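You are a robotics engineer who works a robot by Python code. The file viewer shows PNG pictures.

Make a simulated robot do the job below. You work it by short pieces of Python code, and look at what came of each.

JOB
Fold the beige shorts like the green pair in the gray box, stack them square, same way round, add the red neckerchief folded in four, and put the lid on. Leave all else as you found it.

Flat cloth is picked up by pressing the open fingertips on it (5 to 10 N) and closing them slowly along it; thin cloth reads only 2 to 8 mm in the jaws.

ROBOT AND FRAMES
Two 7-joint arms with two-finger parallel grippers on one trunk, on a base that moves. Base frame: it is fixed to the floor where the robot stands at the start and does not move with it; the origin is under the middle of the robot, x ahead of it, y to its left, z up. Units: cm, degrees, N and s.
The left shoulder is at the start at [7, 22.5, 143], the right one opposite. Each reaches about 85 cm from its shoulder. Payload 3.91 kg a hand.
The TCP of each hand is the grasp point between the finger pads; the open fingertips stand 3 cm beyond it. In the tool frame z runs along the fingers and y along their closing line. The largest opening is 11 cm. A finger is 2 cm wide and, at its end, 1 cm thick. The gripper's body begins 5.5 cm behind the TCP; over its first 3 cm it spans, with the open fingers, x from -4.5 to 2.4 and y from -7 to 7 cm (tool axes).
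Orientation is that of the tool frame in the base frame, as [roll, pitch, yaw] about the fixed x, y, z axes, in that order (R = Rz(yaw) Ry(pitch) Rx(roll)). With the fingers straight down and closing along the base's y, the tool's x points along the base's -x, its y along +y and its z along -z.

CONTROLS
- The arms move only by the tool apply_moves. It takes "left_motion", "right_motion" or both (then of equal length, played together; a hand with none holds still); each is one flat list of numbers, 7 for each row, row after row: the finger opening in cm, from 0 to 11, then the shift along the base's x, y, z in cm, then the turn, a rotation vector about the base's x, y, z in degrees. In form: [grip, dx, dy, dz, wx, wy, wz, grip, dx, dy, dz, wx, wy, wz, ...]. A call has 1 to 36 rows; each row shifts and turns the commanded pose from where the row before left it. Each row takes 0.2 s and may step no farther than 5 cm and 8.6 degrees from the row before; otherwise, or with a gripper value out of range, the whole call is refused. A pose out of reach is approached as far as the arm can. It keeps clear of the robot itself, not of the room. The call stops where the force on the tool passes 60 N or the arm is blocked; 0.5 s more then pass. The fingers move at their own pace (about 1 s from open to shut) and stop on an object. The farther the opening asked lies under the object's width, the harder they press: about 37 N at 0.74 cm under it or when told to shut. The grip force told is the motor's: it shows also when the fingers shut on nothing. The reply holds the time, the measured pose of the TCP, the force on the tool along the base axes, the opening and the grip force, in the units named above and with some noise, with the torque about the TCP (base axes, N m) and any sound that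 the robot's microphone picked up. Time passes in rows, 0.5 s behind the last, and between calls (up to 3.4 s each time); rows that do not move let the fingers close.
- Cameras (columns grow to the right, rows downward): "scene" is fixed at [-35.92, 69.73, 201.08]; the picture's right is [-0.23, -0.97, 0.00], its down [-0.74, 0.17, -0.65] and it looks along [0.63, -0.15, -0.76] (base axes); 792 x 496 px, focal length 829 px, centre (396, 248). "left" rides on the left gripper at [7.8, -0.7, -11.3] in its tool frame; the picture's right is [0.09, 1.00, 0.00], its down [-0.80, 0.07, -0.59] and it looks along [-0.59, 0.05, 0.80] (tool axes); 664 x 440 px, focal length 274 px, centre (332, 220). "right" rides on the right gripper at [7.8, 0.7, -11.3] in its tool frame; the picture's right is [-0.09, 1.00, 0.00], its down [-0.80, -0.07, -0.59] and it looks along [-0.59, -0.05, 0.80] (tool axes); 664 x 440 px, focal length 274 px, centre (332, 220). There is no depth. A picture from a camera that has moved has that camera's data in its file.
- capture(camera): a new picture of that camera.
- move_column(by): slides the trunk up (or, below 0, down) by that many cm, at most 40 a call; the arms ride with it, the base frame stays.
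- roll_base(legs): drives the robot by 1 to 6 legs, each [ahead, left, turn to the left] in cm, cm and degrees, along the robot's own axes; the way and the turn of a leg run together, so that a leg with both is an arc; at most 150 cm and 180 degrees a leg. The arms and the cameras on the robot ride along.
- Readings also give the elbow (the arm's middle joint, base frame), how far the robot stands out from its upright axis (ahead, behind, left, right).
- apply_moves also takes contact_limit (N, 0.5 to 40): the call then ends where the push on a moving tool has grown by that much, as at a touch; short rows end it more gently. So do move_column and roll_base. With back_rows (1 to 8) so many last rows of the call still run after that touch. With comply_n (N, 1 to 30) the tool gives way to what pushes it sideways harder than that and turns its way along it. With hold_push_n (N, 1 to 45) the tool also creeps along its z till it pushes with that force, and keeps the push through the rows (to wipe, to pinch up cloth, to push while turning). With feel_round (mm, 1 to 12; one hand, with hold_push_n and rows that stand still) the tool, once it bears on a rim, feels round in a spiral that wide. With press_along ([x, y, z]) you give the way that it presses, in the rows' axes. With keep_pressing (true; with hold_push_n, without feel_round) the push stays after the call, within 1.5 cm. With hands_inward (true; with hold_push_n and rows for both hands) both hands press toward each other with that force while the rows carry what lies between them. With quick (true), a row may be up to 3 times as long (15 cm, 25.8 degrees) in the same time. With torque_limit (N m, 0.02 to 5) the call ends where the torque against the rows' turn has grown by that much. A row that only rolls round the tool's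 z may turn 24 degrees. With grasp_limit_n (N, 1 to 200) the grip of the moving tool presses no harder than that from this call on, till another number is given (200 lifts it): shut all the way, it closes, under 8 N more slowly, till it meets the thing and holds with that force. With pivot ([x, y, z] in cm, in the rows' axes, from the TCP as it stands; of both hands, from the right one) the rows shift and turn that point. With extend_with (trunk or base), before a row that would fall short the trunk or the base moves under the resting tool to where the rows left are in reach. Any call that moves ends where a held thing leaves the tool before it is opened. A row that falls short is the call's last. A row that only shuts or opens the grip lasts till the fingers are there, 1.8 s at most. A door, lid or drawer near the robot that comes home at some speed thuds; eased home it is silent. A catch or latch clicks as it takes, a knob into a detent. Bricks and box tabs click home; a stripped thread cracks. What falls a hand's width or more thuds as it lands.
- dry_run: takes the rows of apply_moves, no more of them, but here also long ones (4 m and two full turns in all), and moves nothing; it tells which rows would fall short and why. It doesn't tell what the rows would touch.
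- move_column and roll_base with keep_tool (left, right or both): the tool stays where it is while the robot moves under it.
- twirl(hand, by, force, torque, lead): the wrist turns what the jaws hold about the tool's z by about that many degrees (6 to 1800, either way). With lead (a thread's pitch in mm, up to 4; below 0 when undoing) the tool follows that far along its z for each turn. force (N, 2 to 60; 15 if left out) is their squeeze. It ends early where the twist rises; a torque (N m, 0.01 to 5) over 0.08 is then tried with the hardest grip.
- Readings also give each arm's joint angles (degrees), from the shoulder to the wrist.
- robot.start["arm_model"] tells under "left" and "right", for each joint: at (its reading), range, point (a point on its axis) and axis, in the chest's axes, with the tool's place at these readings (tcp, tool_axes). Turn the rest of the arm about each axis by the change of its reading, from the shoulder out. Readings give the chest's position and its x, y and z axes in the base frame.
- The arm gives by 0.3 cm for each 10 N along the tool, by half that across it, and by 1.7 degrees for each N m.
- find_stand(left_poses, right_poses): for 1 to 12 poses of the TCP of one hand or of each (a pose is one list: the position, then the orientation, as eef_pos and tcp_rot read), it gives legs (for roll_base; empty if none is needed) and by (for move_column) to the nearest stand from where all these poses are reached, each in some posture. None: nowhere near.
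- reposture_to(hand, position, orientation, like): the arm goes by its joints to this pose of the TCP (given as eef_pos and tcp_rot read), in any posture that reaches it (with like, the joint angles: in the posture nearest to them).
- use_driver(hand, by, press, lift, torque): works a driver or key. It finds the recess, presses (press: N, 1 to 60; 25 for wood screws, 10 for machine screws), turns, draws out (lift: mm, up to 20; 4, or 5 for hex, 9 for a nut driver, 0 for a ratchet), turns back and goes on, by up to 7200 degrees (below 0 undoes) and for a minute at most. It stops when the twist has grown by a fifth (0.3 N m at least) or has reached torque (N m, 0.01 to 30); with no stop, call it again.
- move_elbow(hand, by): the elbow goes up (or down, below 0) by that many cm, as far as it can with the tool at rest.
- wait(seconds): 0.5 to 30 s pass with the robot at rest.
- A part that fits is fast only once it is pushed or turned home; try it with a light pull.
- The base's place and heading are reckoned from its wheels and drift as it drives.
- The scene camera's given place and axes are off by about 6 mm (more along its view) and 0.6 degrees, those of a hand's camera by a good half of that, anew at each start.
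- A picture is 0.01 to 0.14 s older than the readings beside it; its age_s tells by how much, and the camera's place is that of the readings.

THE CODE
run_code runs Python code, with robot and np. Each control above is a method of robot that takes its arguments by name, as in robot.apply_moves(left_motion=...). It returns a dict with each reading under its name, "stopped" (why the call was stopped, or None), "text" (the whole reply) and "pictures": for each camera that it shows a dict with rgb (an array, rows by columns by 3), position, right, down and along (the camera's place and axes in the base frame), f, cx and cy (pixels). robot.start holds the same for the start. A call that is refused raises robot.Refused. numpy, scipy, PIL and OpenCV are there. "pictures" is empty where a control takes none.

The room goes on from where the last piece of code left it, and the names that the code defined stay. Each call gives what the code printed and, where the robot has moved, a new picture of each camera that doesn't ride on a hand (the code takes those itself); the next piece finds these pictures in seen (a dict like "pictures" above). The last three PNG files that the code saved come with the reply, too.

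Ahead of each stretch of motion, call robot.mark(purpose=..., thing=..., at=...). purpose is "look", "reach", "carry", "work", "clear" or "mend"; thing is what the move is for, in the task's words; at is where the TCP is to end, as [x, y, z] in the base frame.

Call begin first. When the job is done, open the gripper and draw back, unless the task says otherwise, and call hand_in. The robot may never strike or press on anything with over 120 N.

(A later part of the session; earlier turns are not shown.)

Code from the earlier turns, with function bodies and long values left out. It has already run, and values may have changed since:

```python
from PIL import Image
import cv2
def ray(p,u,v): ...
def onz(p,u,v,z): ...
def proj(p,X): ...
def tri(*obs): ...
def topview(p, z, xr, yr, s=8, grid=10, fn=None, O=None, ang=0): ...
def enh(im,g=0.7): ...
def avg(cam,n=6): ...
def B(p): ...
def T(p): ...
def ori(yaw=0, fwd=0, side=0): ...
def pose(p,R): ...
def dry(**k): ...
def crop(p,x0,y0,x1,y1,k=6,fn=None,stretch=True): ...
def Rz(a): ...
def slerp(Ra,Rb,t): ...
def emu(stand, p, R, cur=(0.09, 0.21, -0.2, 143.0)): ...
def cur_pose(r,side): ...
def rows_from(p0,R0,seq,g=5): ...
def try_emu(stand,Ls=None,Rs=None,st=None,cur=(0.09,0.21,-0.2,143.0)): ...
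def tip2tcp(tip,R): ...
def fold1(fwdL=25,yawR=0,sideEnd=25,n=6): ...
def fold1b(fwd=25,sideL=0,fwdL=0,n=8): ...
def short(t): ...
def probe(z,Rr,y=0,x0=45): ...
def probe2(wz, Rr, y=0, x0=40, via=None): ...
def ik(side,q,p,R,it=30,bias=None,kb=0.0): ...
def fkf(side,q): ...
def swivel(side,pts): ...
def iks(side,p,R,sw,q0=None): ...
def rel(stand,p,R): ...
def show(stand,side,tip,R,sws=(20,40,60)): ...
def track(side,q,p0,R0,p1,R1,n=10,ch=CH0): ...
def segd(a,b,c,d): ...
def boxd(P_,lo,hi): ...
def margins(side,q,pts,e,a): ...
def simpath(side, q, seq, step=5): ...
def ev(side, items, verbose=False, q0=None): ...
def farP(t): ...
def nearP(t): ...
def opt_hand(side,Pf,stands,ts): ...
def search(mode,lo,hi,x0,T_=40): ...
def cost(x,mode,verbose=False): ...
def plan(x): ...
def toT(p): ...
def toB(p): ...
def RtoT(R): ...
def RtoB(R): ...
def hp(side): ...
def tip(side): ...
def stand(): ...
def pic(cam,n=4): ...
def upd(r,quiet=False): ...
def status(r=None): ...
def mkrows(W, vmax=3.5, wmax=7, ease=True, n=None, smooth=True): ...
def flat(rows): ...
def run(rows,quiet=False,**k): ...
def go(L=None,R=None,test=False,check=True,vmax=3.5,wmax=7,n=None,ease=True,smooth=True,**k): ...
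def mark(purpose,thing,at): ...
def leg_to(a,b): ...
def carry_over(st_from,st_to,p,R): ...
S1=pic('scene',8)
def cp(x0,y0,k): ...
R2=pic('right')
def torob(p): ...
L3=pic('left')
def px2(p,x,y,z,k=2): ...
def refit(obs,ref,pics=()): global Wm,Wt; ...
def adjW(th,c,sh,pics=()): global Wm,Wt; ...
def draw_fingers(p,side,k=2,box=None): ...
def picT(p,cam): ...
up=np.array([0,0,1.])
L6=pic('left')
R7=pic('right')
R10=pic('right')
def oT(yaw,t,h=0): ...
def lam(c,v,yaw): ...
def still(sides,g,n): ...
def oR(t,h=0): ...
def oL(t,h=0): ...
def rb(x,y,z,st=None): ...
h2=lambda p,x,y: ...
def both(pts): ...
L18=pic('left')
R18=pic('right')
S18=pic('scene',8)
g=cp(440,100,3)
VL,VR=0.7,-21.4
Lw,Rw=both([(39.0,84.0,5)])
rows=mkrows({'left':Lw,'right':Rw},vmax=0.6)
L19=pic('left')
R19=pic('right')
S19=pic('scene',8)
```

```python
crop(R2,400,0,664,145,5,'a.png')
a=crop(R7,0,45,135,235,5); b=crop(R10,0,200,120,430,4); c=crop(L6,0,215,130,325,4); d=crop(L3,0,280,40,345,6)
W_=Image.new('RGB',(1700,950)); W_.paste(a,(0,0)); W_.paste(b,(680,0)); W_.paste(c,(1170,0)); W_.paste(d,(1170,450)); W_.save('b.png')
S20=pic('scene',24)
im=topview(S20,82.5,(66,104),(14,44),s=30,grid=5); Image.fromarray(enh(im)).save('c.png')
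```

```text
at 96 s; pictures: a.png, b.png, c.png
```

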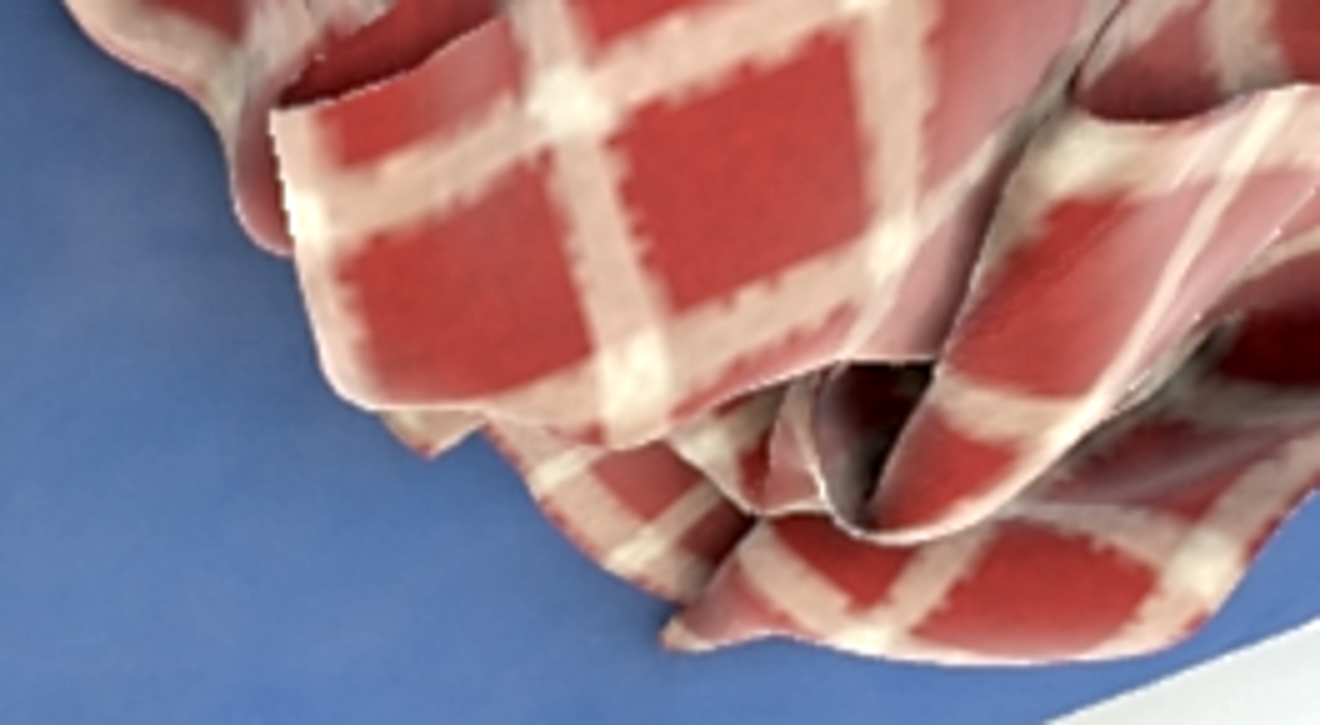

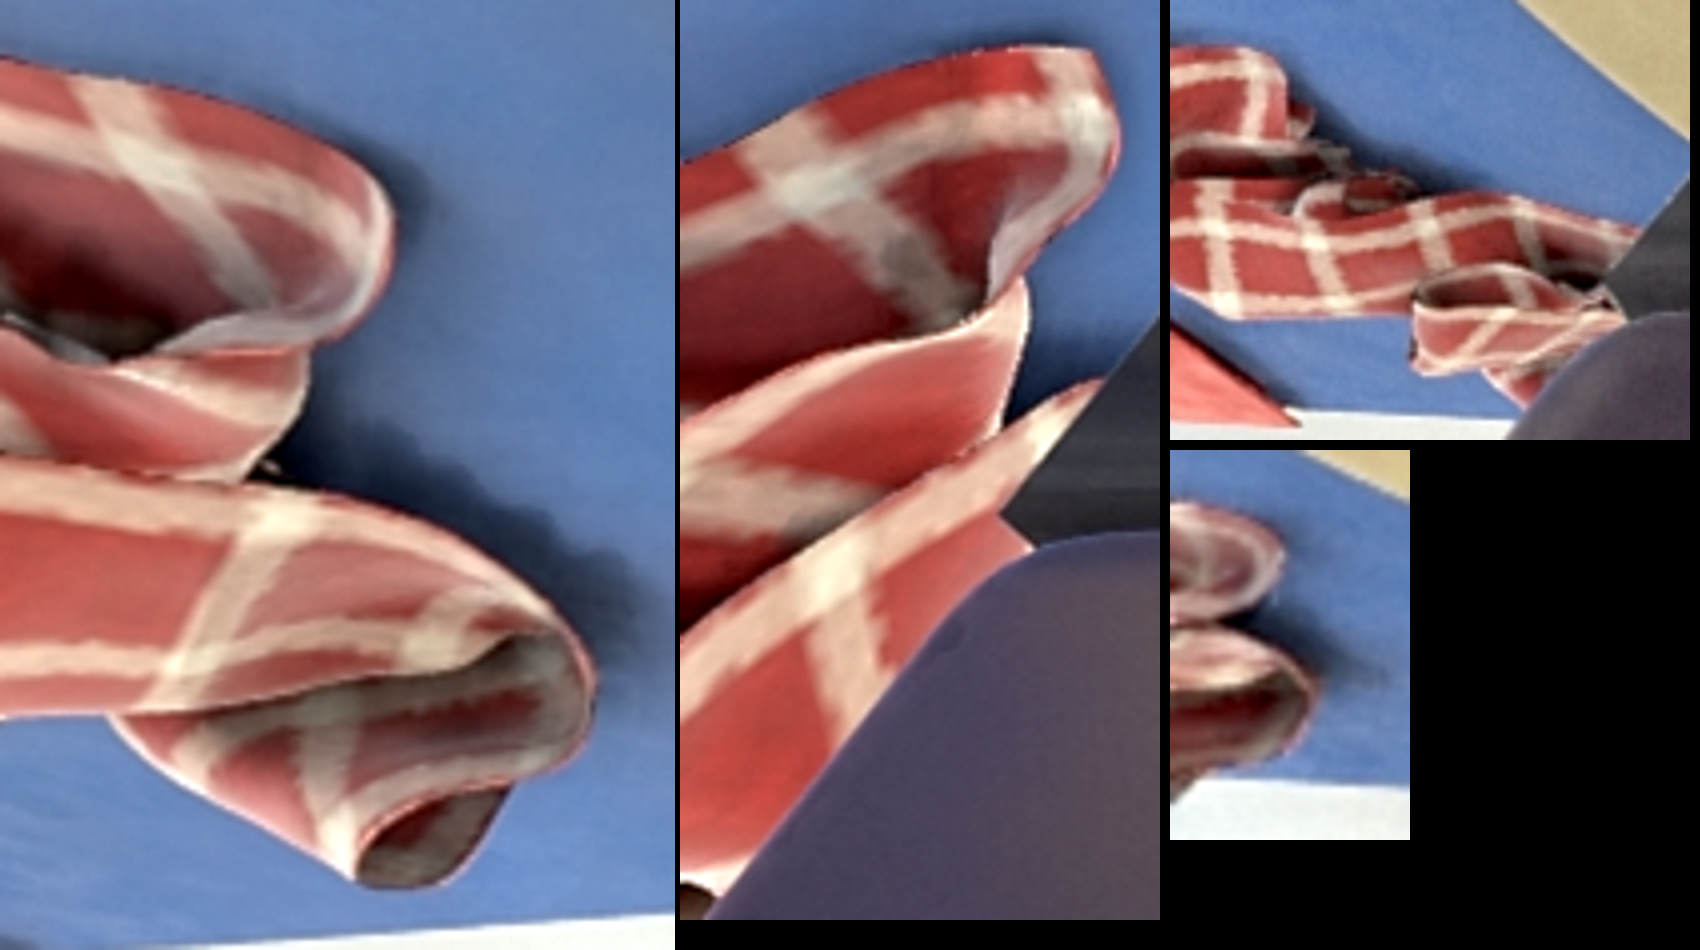

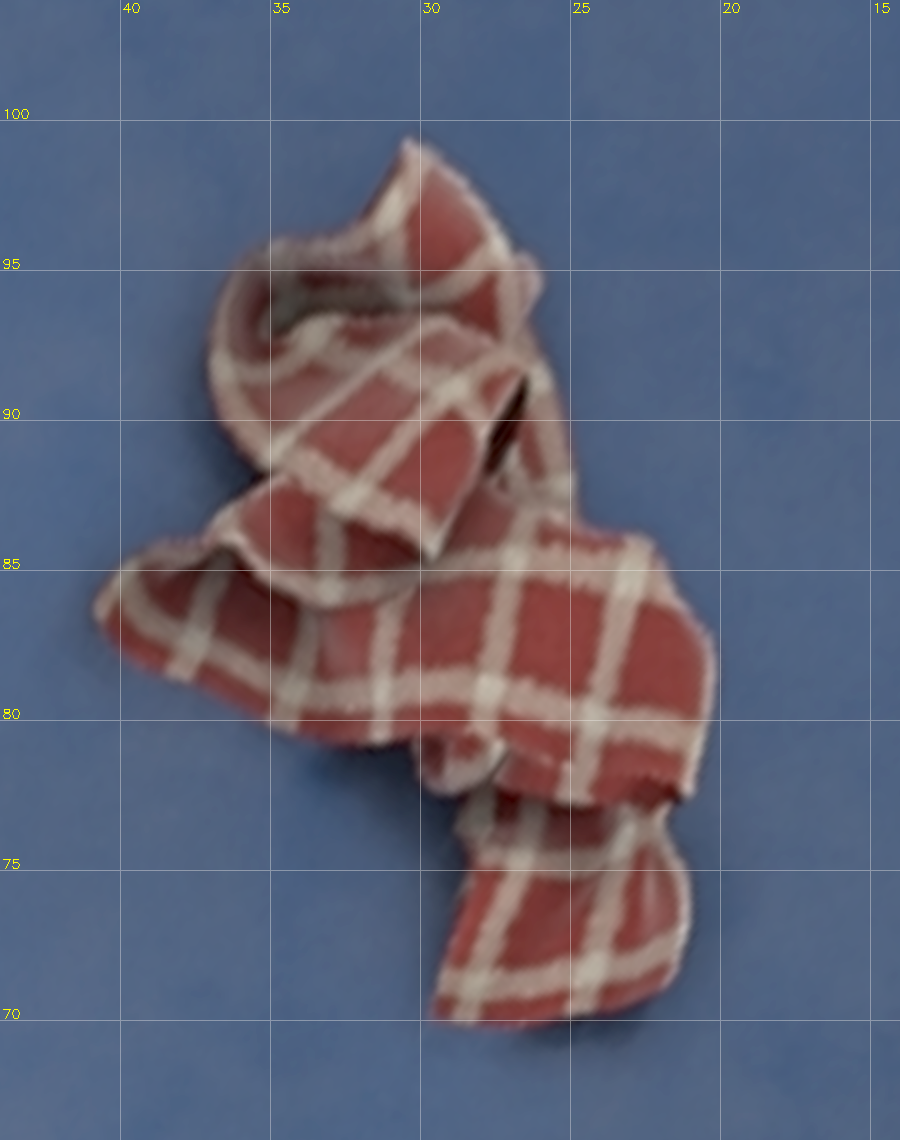

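```python
mark('reach','red neckerchief',rb(50,13,100))
go([(rb(51,13,97),ori(0,15,0),4)],[(rb(51,-13,97),ori(0,15,0),4)],wmax=8.2)
E=(20,32,0)
lg=leg_to(stand(),E);print(lg)
mark('reach','red neckerchief',(70,45,100))
upd(robot.roll_base(legs=[lg]))
L21=pic('left',8);R21=pic('right',8)
crop(L21,0,0,664,440,2,'a.png',False); crop(R21,0,0,664,440,2,'b.png',False)
```

```text
t 99.8 stopped: None stand [  4.4  -8.2   0.  142.9]
  left tip [55.37  4.92 97.  ] F [-0.4 -0.2 -0.6] gap 3.94 gf 0.0 q [3, 4, -19, 100, 11, -87, 9]
  right tip [ 55.49 -21.08  96.91] F [-0.4  1.4 -0.6] gap 3.94 gf 0.0 q [42, 30, -56, 89, -78, -50, 126]
   ["left joints allow a turn about the tool's z of: [300.0, -140.0]", "right joints allow a turn about the tool's z of: [220.0, -340.0]"]
[15.63, 40.15, -0.03]
t 103.0 stopped: None stand [ 20.6  32.9  -0.7 142.9]
  left tip [71.33 45.36 96.98] F [ 0.4  1.5 -0.4] gap 3.94 gf 0.1 q [3, 4, -19, 100, 11, -87, 9]
  right tip [71.21 19.4  96.94] F [-0.6  0.5  0.1] gap 3.94 gf 0.1 q [42, 30, -56, 89, -78, -50, 126]
at 103 s; pictures: scene, a.png, b.png
```

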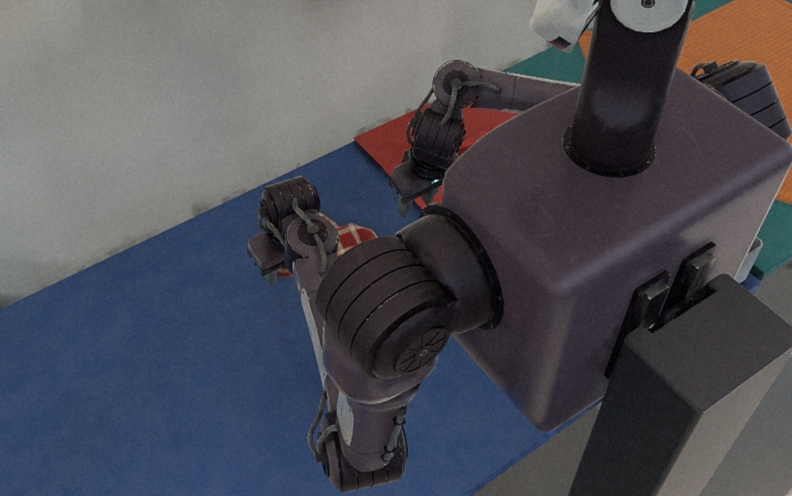

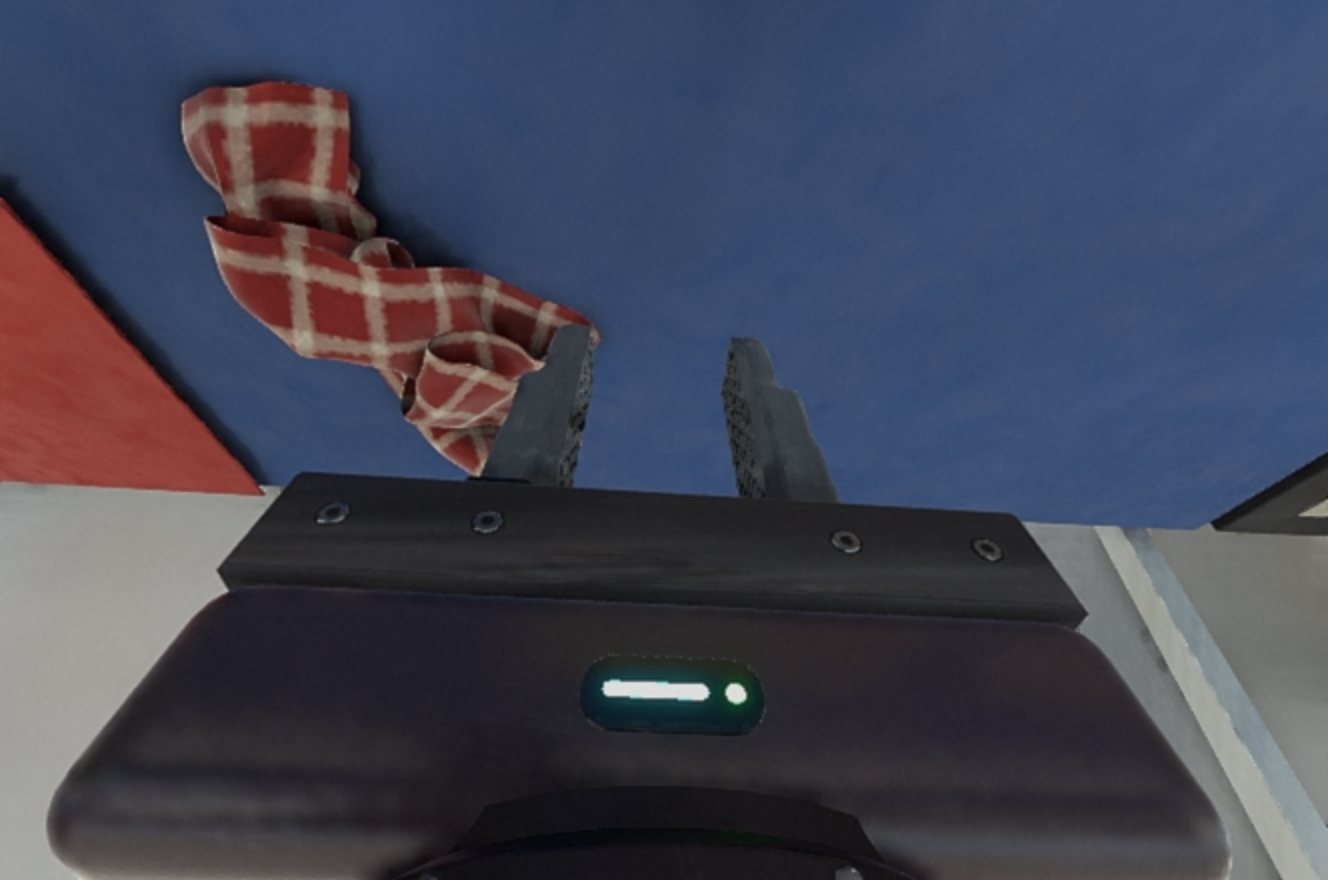

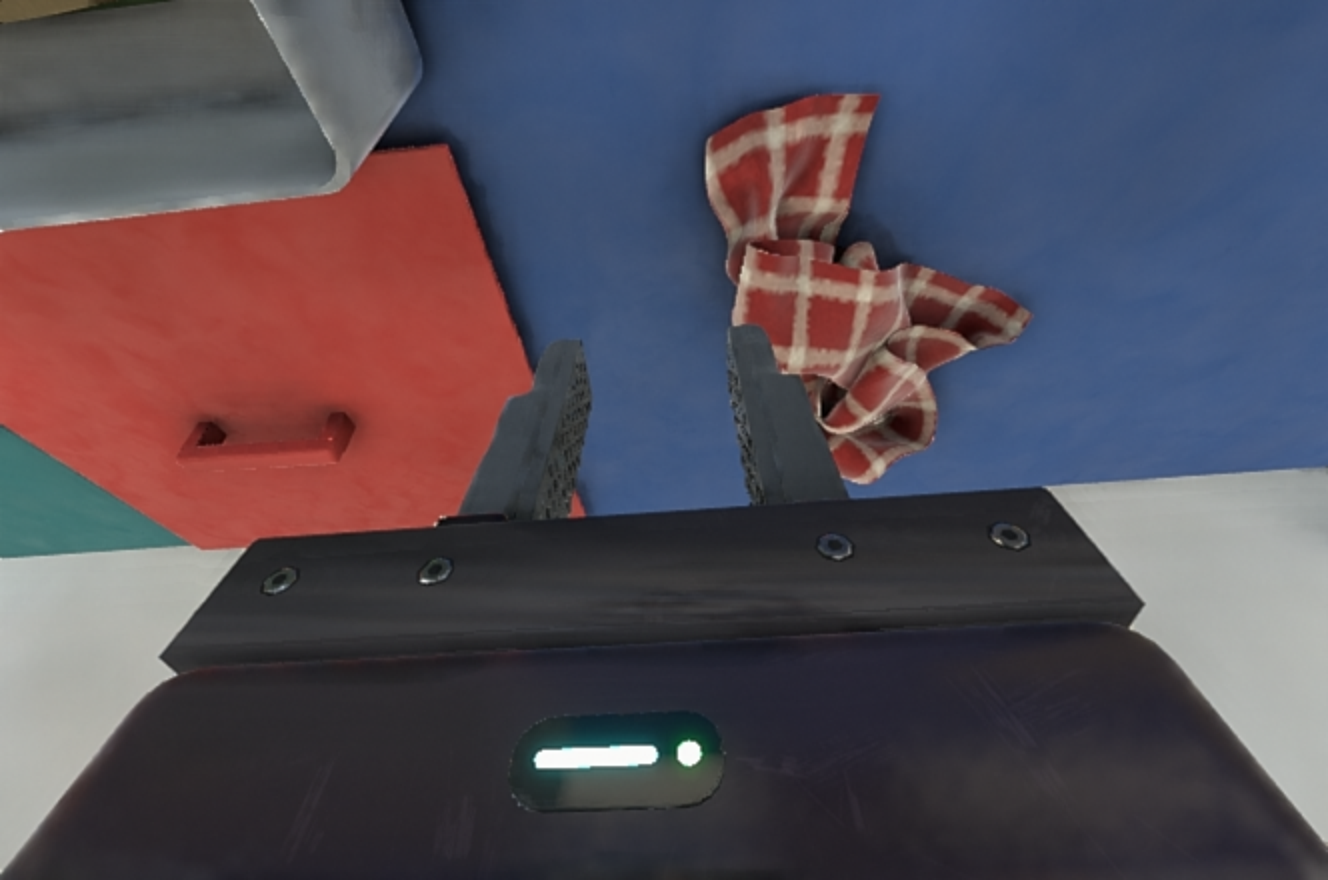

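```python
L21=pic('left',20);R21=pic('right',20)
crop(L21,80,30,310,245,6).rotate(180).save('a.png'); crop(R21,340,35,530,250,6).rotate(180).save('b.png')
```

```text
at 103 s; pictures: a.png, b.png
```

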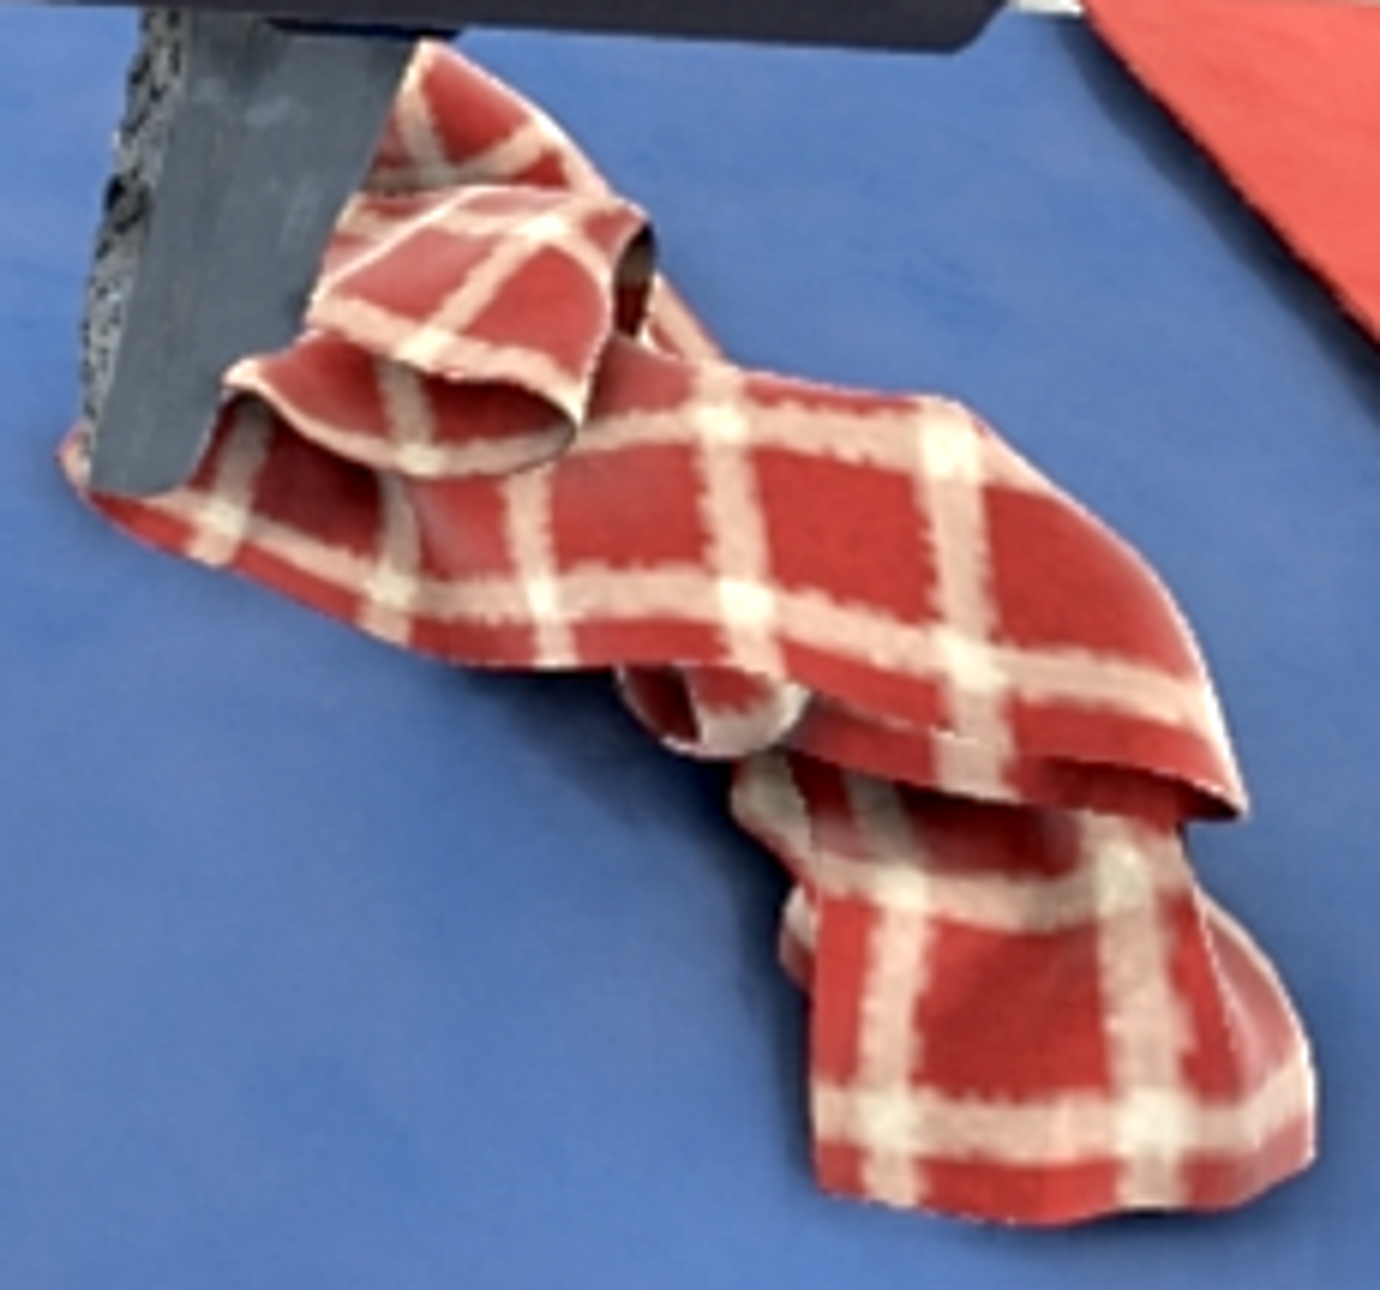

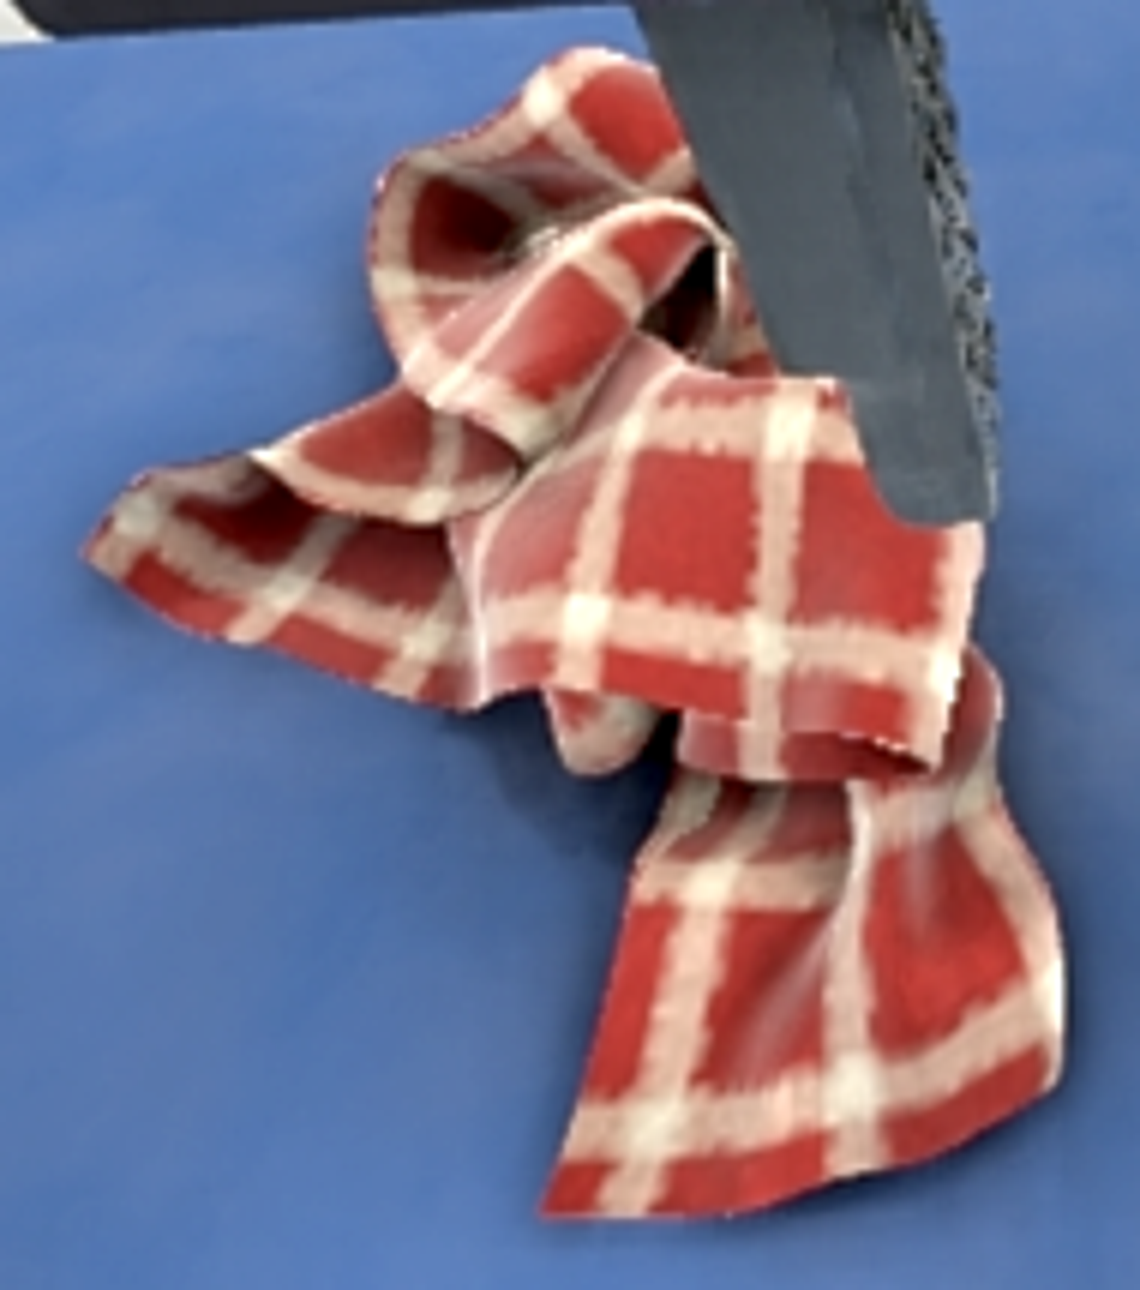

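```python
fl=lambda x,y:(80+(1380-x)/6-.5,30+(1290-y)/6-.5)
fr=lambda x,y:(340+(1140-x)/6-.5,35+(1290-y)/6-.5)
print('lid',px2(R21,447,145,81.3).round(2),px2(L21,263,494,81.3).round(2),px2(R21,203,549,81.3).round(2))
pts={'C1':((818,1186),(540,1217)),'C1x':((890,1125),(655,1125)),'C1x2':((1158,1130),(855,1095)),'C1y2':((900,890),(715,875)),'C1fold':((1314,1160),(1058,1080)),
'C3':((58,455),(83,555)),'C3x2':((222,515),(285,595)),'C3x3':((392,590),(425,645)),'Eb1':((225,375),(250,455)),'Eb2':((420,460),(432,505)),'C2':((1247,812),(938,768))}
for k,(a,b) in pts.items(): print(k,tri((L21,*fl(*a)),(R21,*fr(*b))))
sf=cp(255,185,9)
print('scene C1',onz(S1,*sf(1010,975),81.4).round(2),'C3',onz(S1,*sf(172,800),81).round(2))
```

```text
lid [70.79  9.56 81.3 ] [107.27   9.52  81.3 ] [107.19 -31.3   81.3 ]
C1 (array([71.18, 30.18, 80.27]), [0.21, 0.21])
C1x (array([72.32, 28.61, 80.19]), [0.13, 0.13])
C1x2 (array([72.  , 25.17, 81.45]), [0.18, 0.18])
C1y2 (array([75.6 , 27.79, 81.76]), [0.05, 0.05])
C1fold (array([72.33, 22.03, 80.3 ]), [0.12, 0.12])
C3 (array([84.21, 42.09, 81.56]), [0.05, 0.05])
C3x2 (array([83.94, 38.37, 80.19]), [0.13, 0.13])
C3x3 (array([82.25, 34.96, 80.23]), [0.1, 0.1])
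Eb1 (array([85.45, 38.6 , 83.  ]), [0.13, 0.13])
Eb2 (array([83.96, 34.58, 82.52]), [0.05, 0.05])
C2 (array([75.54, 23.6 , 84.75]), [0.18, 0.18])
scene C1 [70.87 29.1  81.4 ] C3 [84.96 40.41 81.  ]
at 103 s; pictures: none, as the robot has not moved
```

```python
adjW(0,(80,30),(0,-1.1),[L21,R21])
RL3=ori(-25,33,0); RR1=ori(-3,3,0)
gl=np.array([84.5,39.9,80.7]); gr=np.array([72.1,27.0,80.2])
go([(gl-4*RL3[:,2],RL3,3.4),(gl,RL3,3.4)],[(gr+3*up,RR1,3.2),(gr,RR1,3.2)],test=True)
mark('reach','red neckerchief',gl-7*RL3[:,2])
go([(gl-4.5*RL3[:,2],RL3,3.4)],[(gr+3*up,RR1,3.2)])
L22=pic('left',8);R22=pic('right',8)
crop(L22,130,20,530,280,3,'a.png'); crop(R22,130,20,530,280,3,'b.png')
```

```text
DRY 9 rows: every row is in reach
t 105.6 stopped: None stand [ 20.6  31.8  -0.7 142.9]
  left tip [82.22 40.94 84.5 ] F [-0.1  0.8  1.4] gap 3.53 gf 0.0 q [15, -3, -6, 60, -12, -43, -8]
  right tip [72.16 26.9  83.2 ] F [-0.4  1.1  0.7] gap 3.24 gf 0.0 q [45, 4, -64, 42, -58, -43, 105]
   ["left joints allow a turn about the tool's z of: [300.0, -20.0]", "right joints allow a turn about the tool's z of: [140.0, -340.0]"]
at 106 s; pictures: scene, a.png, b.png
```

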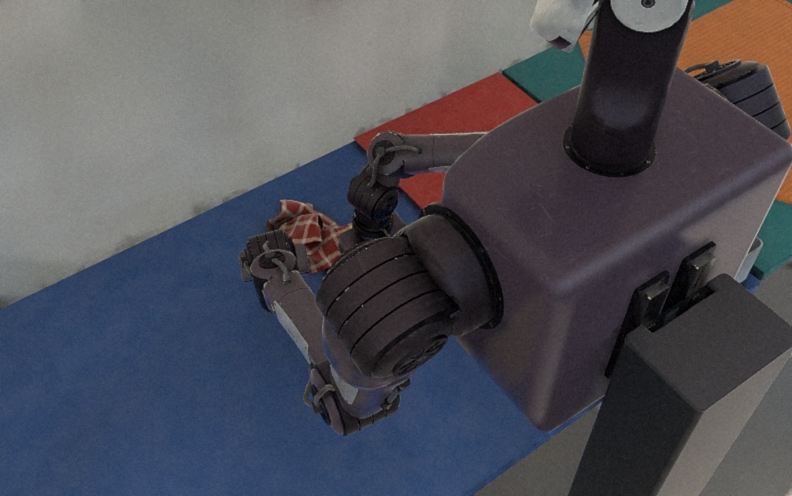

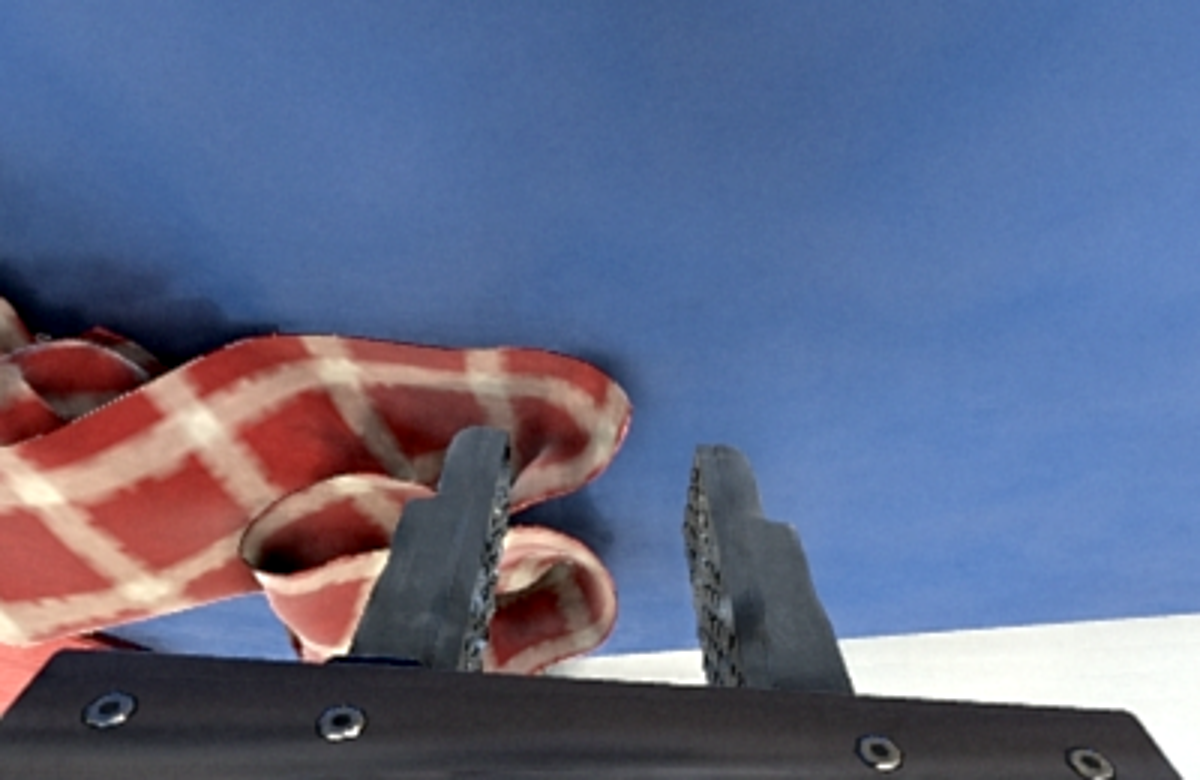

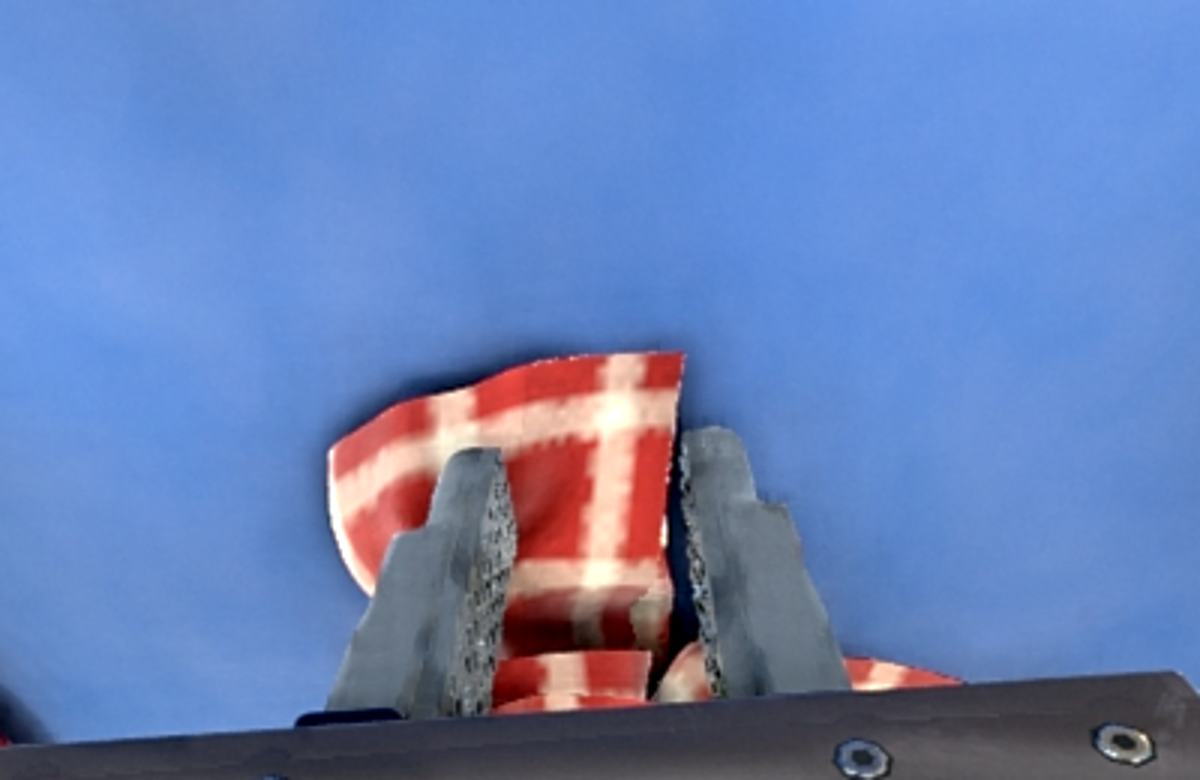

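```python
f=cp(130,20,3)
print('C3',tri((L22,*f(628,398)),(R21,*fr(83,555)),(L21,*fl(58,455))),'C3x1',tri((L22,*f(607,420)),(R21,*fr(135,525))),'x2',tri((L22,*f(490,388)),(R21,*fr(285,595)),(L21,*fl(222,515))))
print('C1',tri((R22,*f(685,352)),(L21,*fl(818,1186)),(R21,*fr(540,1217))),onz(R22,*f(685,352),80.3).round(2),'cross',tri((R22,*f(618,413)),(L21,*fl(890,1125))))
def overlay(p,tp,R,g,box,k=6,zs=(3,)):
    x0,y0,x1,y1=box; im=np.array(crop(p,*box,k)); x=tip2tcp(tp,R)
    for sg in (1,-1):
      for zz in zs:
        c=[(a,sg*(g/2+b),zz) for a,b in ((1,0),(1,1),(-1,1),(-1,0))]
        uv=(proj(p,x+np.array(c)@R.T)+.5-[x0,y0])*k
        cv2.polylines(im,[np.int32(uv*8)],True,(0,255,0) if zz==3 else (255,255,0),1,cv2.LINE_AA,3)
    return im
gl=np.array([84.3,40.0,80.65]); gr=np.array([72.2,27.2,80.2])
a=overlay(L22,gl,RL3,3.4,(250,100,400,230),6,(3,1)); b=overlay(R22,gr,RR1,3.2,(250,100,400,230)); 
Image.fromarray(np.hstack([a,b])).save('a.png')
Image.fromarray(overlay(R21,gl,RL3,3.4,(450,120,540,200),10,(3,1))).save('b.png')
```

```text
C3 (array([84.12, 40.94, 81.47]), [0.26, 0.09, 0.18]) C3x1 (array([84.72, 40.13, 81.47]), [0.17, 0.17]) x2 (array([83.86, 37.23, 80.31]), [0.06, 0.15, 0.12])
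C1 (array([71.14, 29.05, 80.21]), [0.12, 0.26, 0.16]) [70.98 28.99 80.3 ] cross (array([72.48, 27.37, 79.92]), [0.09, 0.09])
at 106 s; pictures: a.png, b.png
```

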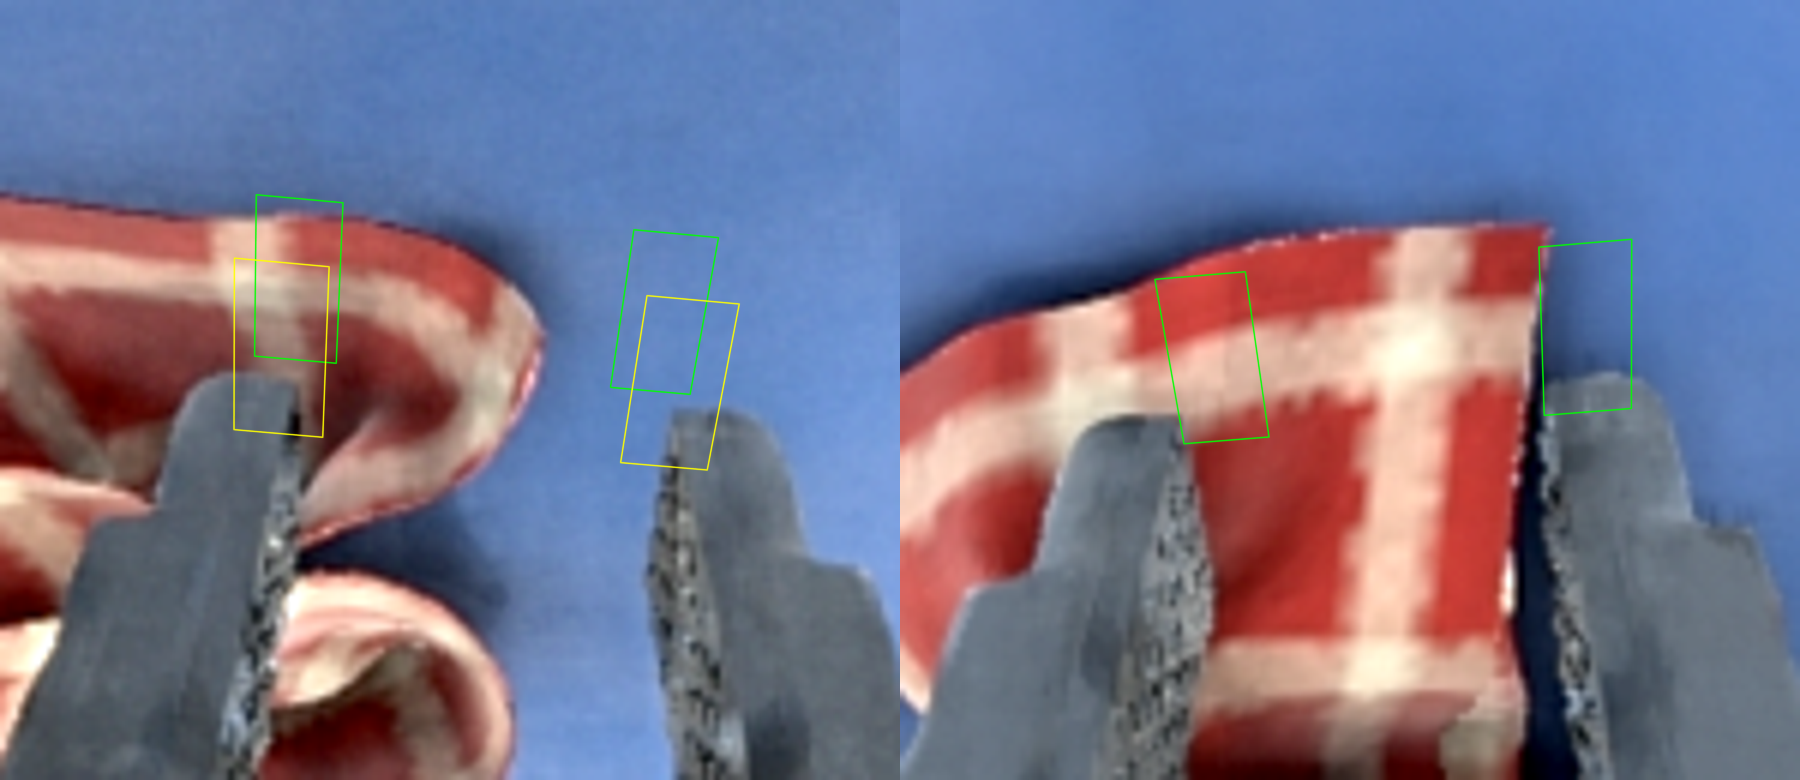

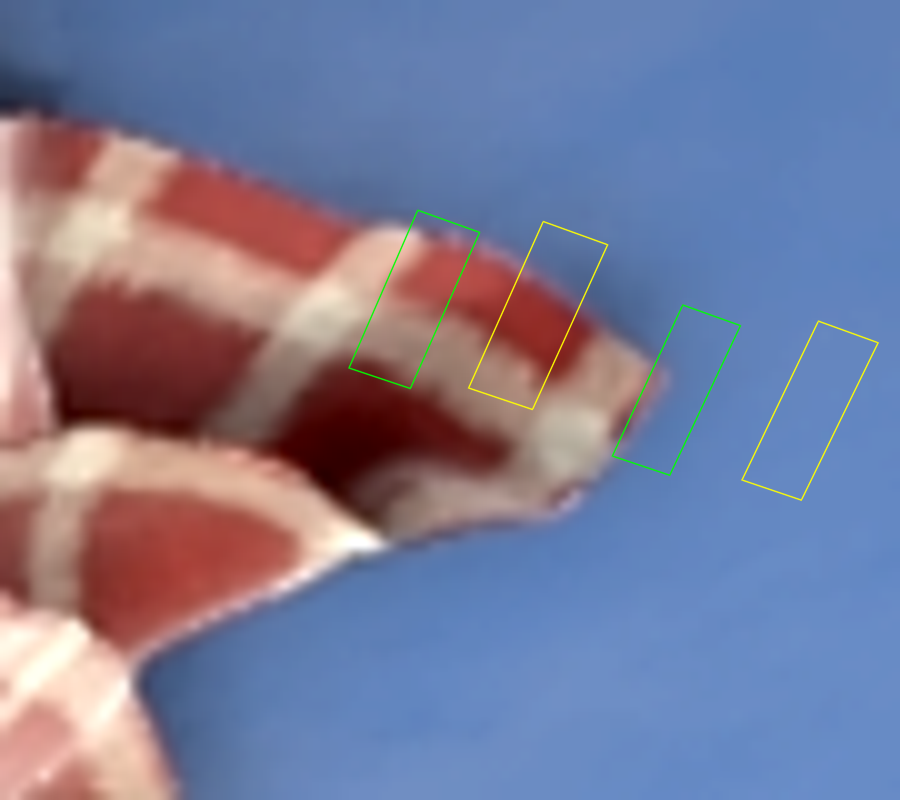

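```python
gl=np.array([84.97,40.0,80.65]); gr=np.array([72.25,27.1,80.17])
mark('reach','red neckerchief',gl-3*RL3[:,2])
go([(gl-0.45*RL3[:,2],RL3,3.3)],[(gr+0.35*up,RR1,2.8)],vmax=1.6)
rows={'left':[[3.3,0,0,0,0,0,0] for _ in range(5)],'right':[[2.8,0,0,0,0,0,0] for _ in range(5)]}
for s in rows: rows[s][0][3]=-0.3
run(rows,hold_push_n=6)
L23=pic('left',4);R23=pic('right',4)
a=crop(L23,230,90,430,250,4); b=crop(R23,230,90,430,250,4); Image.fromarray(np.hstack([np.array(a),np.array(b)])).save('a.png')
```

```text
t 108.2 stopped: None stand [ 20.6  31.8  -0.7 142.9]
  left tip [84.82 40.1  80.94] F [-0.5  0.5  1.4] gap 3.24 gf 0.1 q [26, -4, -6, 39, -10, -32, -9]
  right tip [72.18 27.21 80.6 ] F [-1.   0.4  0.9] gap 2.83 gf 0.0 q [45, 0, -65, 34, -52, -40, 100]
   ["left joints allow a turn about the tool's z of: [300.0, -30.0]", "right joints allow a turn about the tool's z of: [140.0, -330.0]"]
t 109.5 stopped: None stand [ 20.6  31.8  -0.7 142.9]
  left tip [84.84 40.05 80.66] F [ 0.3 -0.   3.5] gap 3.22 gf 0.1 q [27, -4, -6, 36, -10, -31, -10]
  right tip [72.18 27.16 80.16] F [-1.9 -1.2  6.5] gap 2.83 gf 0.0 q [45, -1, -65, 31, -51, -40, 98]
   ["left joints allow a turn about the tool's z of: [300.0, -40.0]", "right joints allow a turn about the tool's z of: [140.0, -330.0]"]
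at 109 s; pictures: scene, a.png
```

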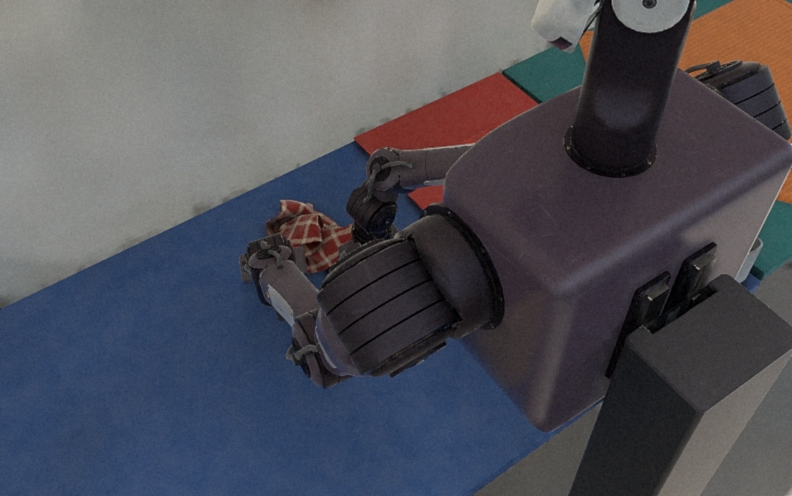

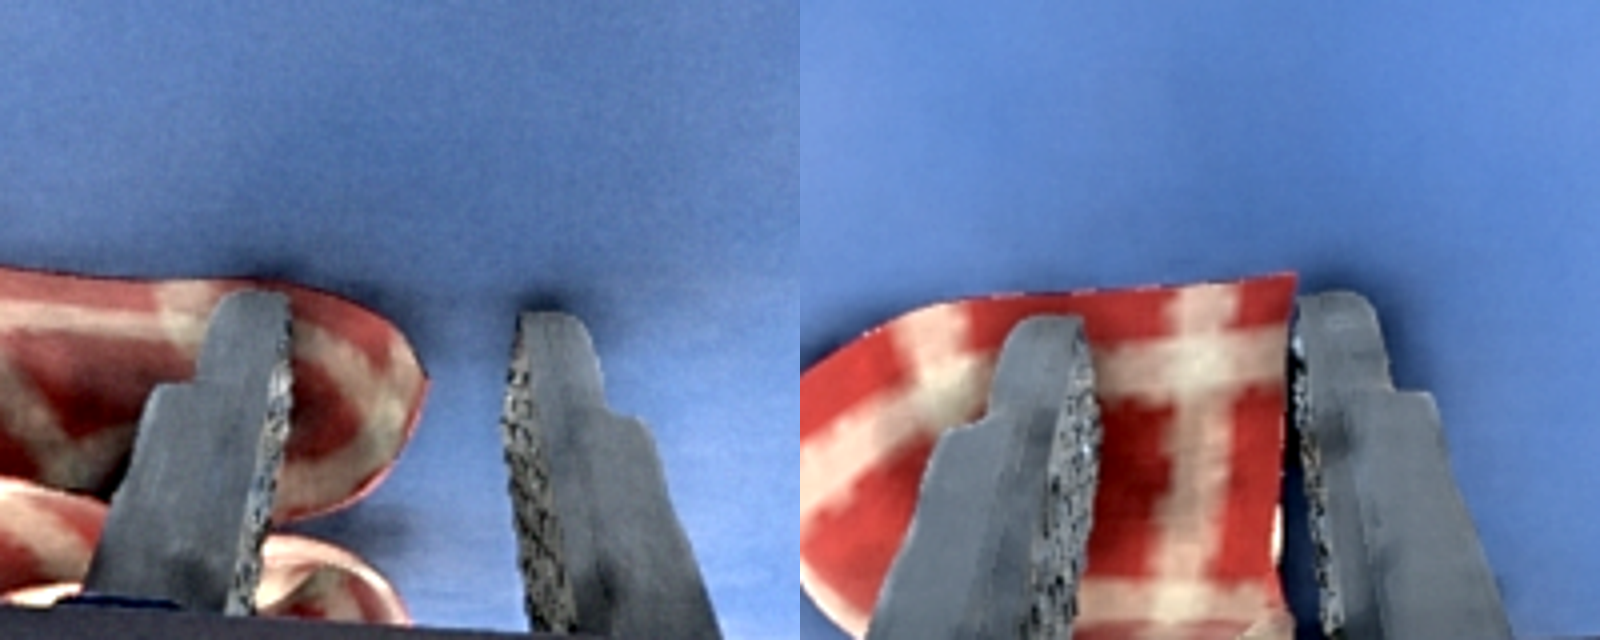

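```python
mark('work','red neckerchief',gl-3*RL3[:,2])
run({'left':[[g,0,0,0,0,0,0] for g in (2.6,1.9,1.3,0,0)],'right':[[g,0,0,0,0,0,0] for g in (2.3,1.8,1.3,0,0)]},hold_push_n=6)
L23=pic('left',4);R23=pic('right',4)
a=crop(L23,230,90,430,250,4); b=crop(R23,230,90,430,250,4); Image.fromarray(np.hstack([np.array(a),np.array(b)])).save('a.png')
```

```text
t 115.1 stopped: None stand [ 20.6  31.8  -0.7 142.9]
  left tip [85.04 39.97 80.66] F [ 0.6 -0.4  5.8] gap 0.17 gf 37.0 q [27, -4, -6, 36, -10, -30, -10]
  right tip [72.2  27.22 80.17] F [-1.5 -0.4  6.9] gap 0.17 gf 36.8 q [45, 0, -65, 31, -51, -40, 98]
   ["left joints allow a turn about the tool's z of: [300.0, -40.0]", "right joints allow a turn about the tool's z of: [140.0, -330.0]"]
at 115 s; pictures: scene, a.png
```

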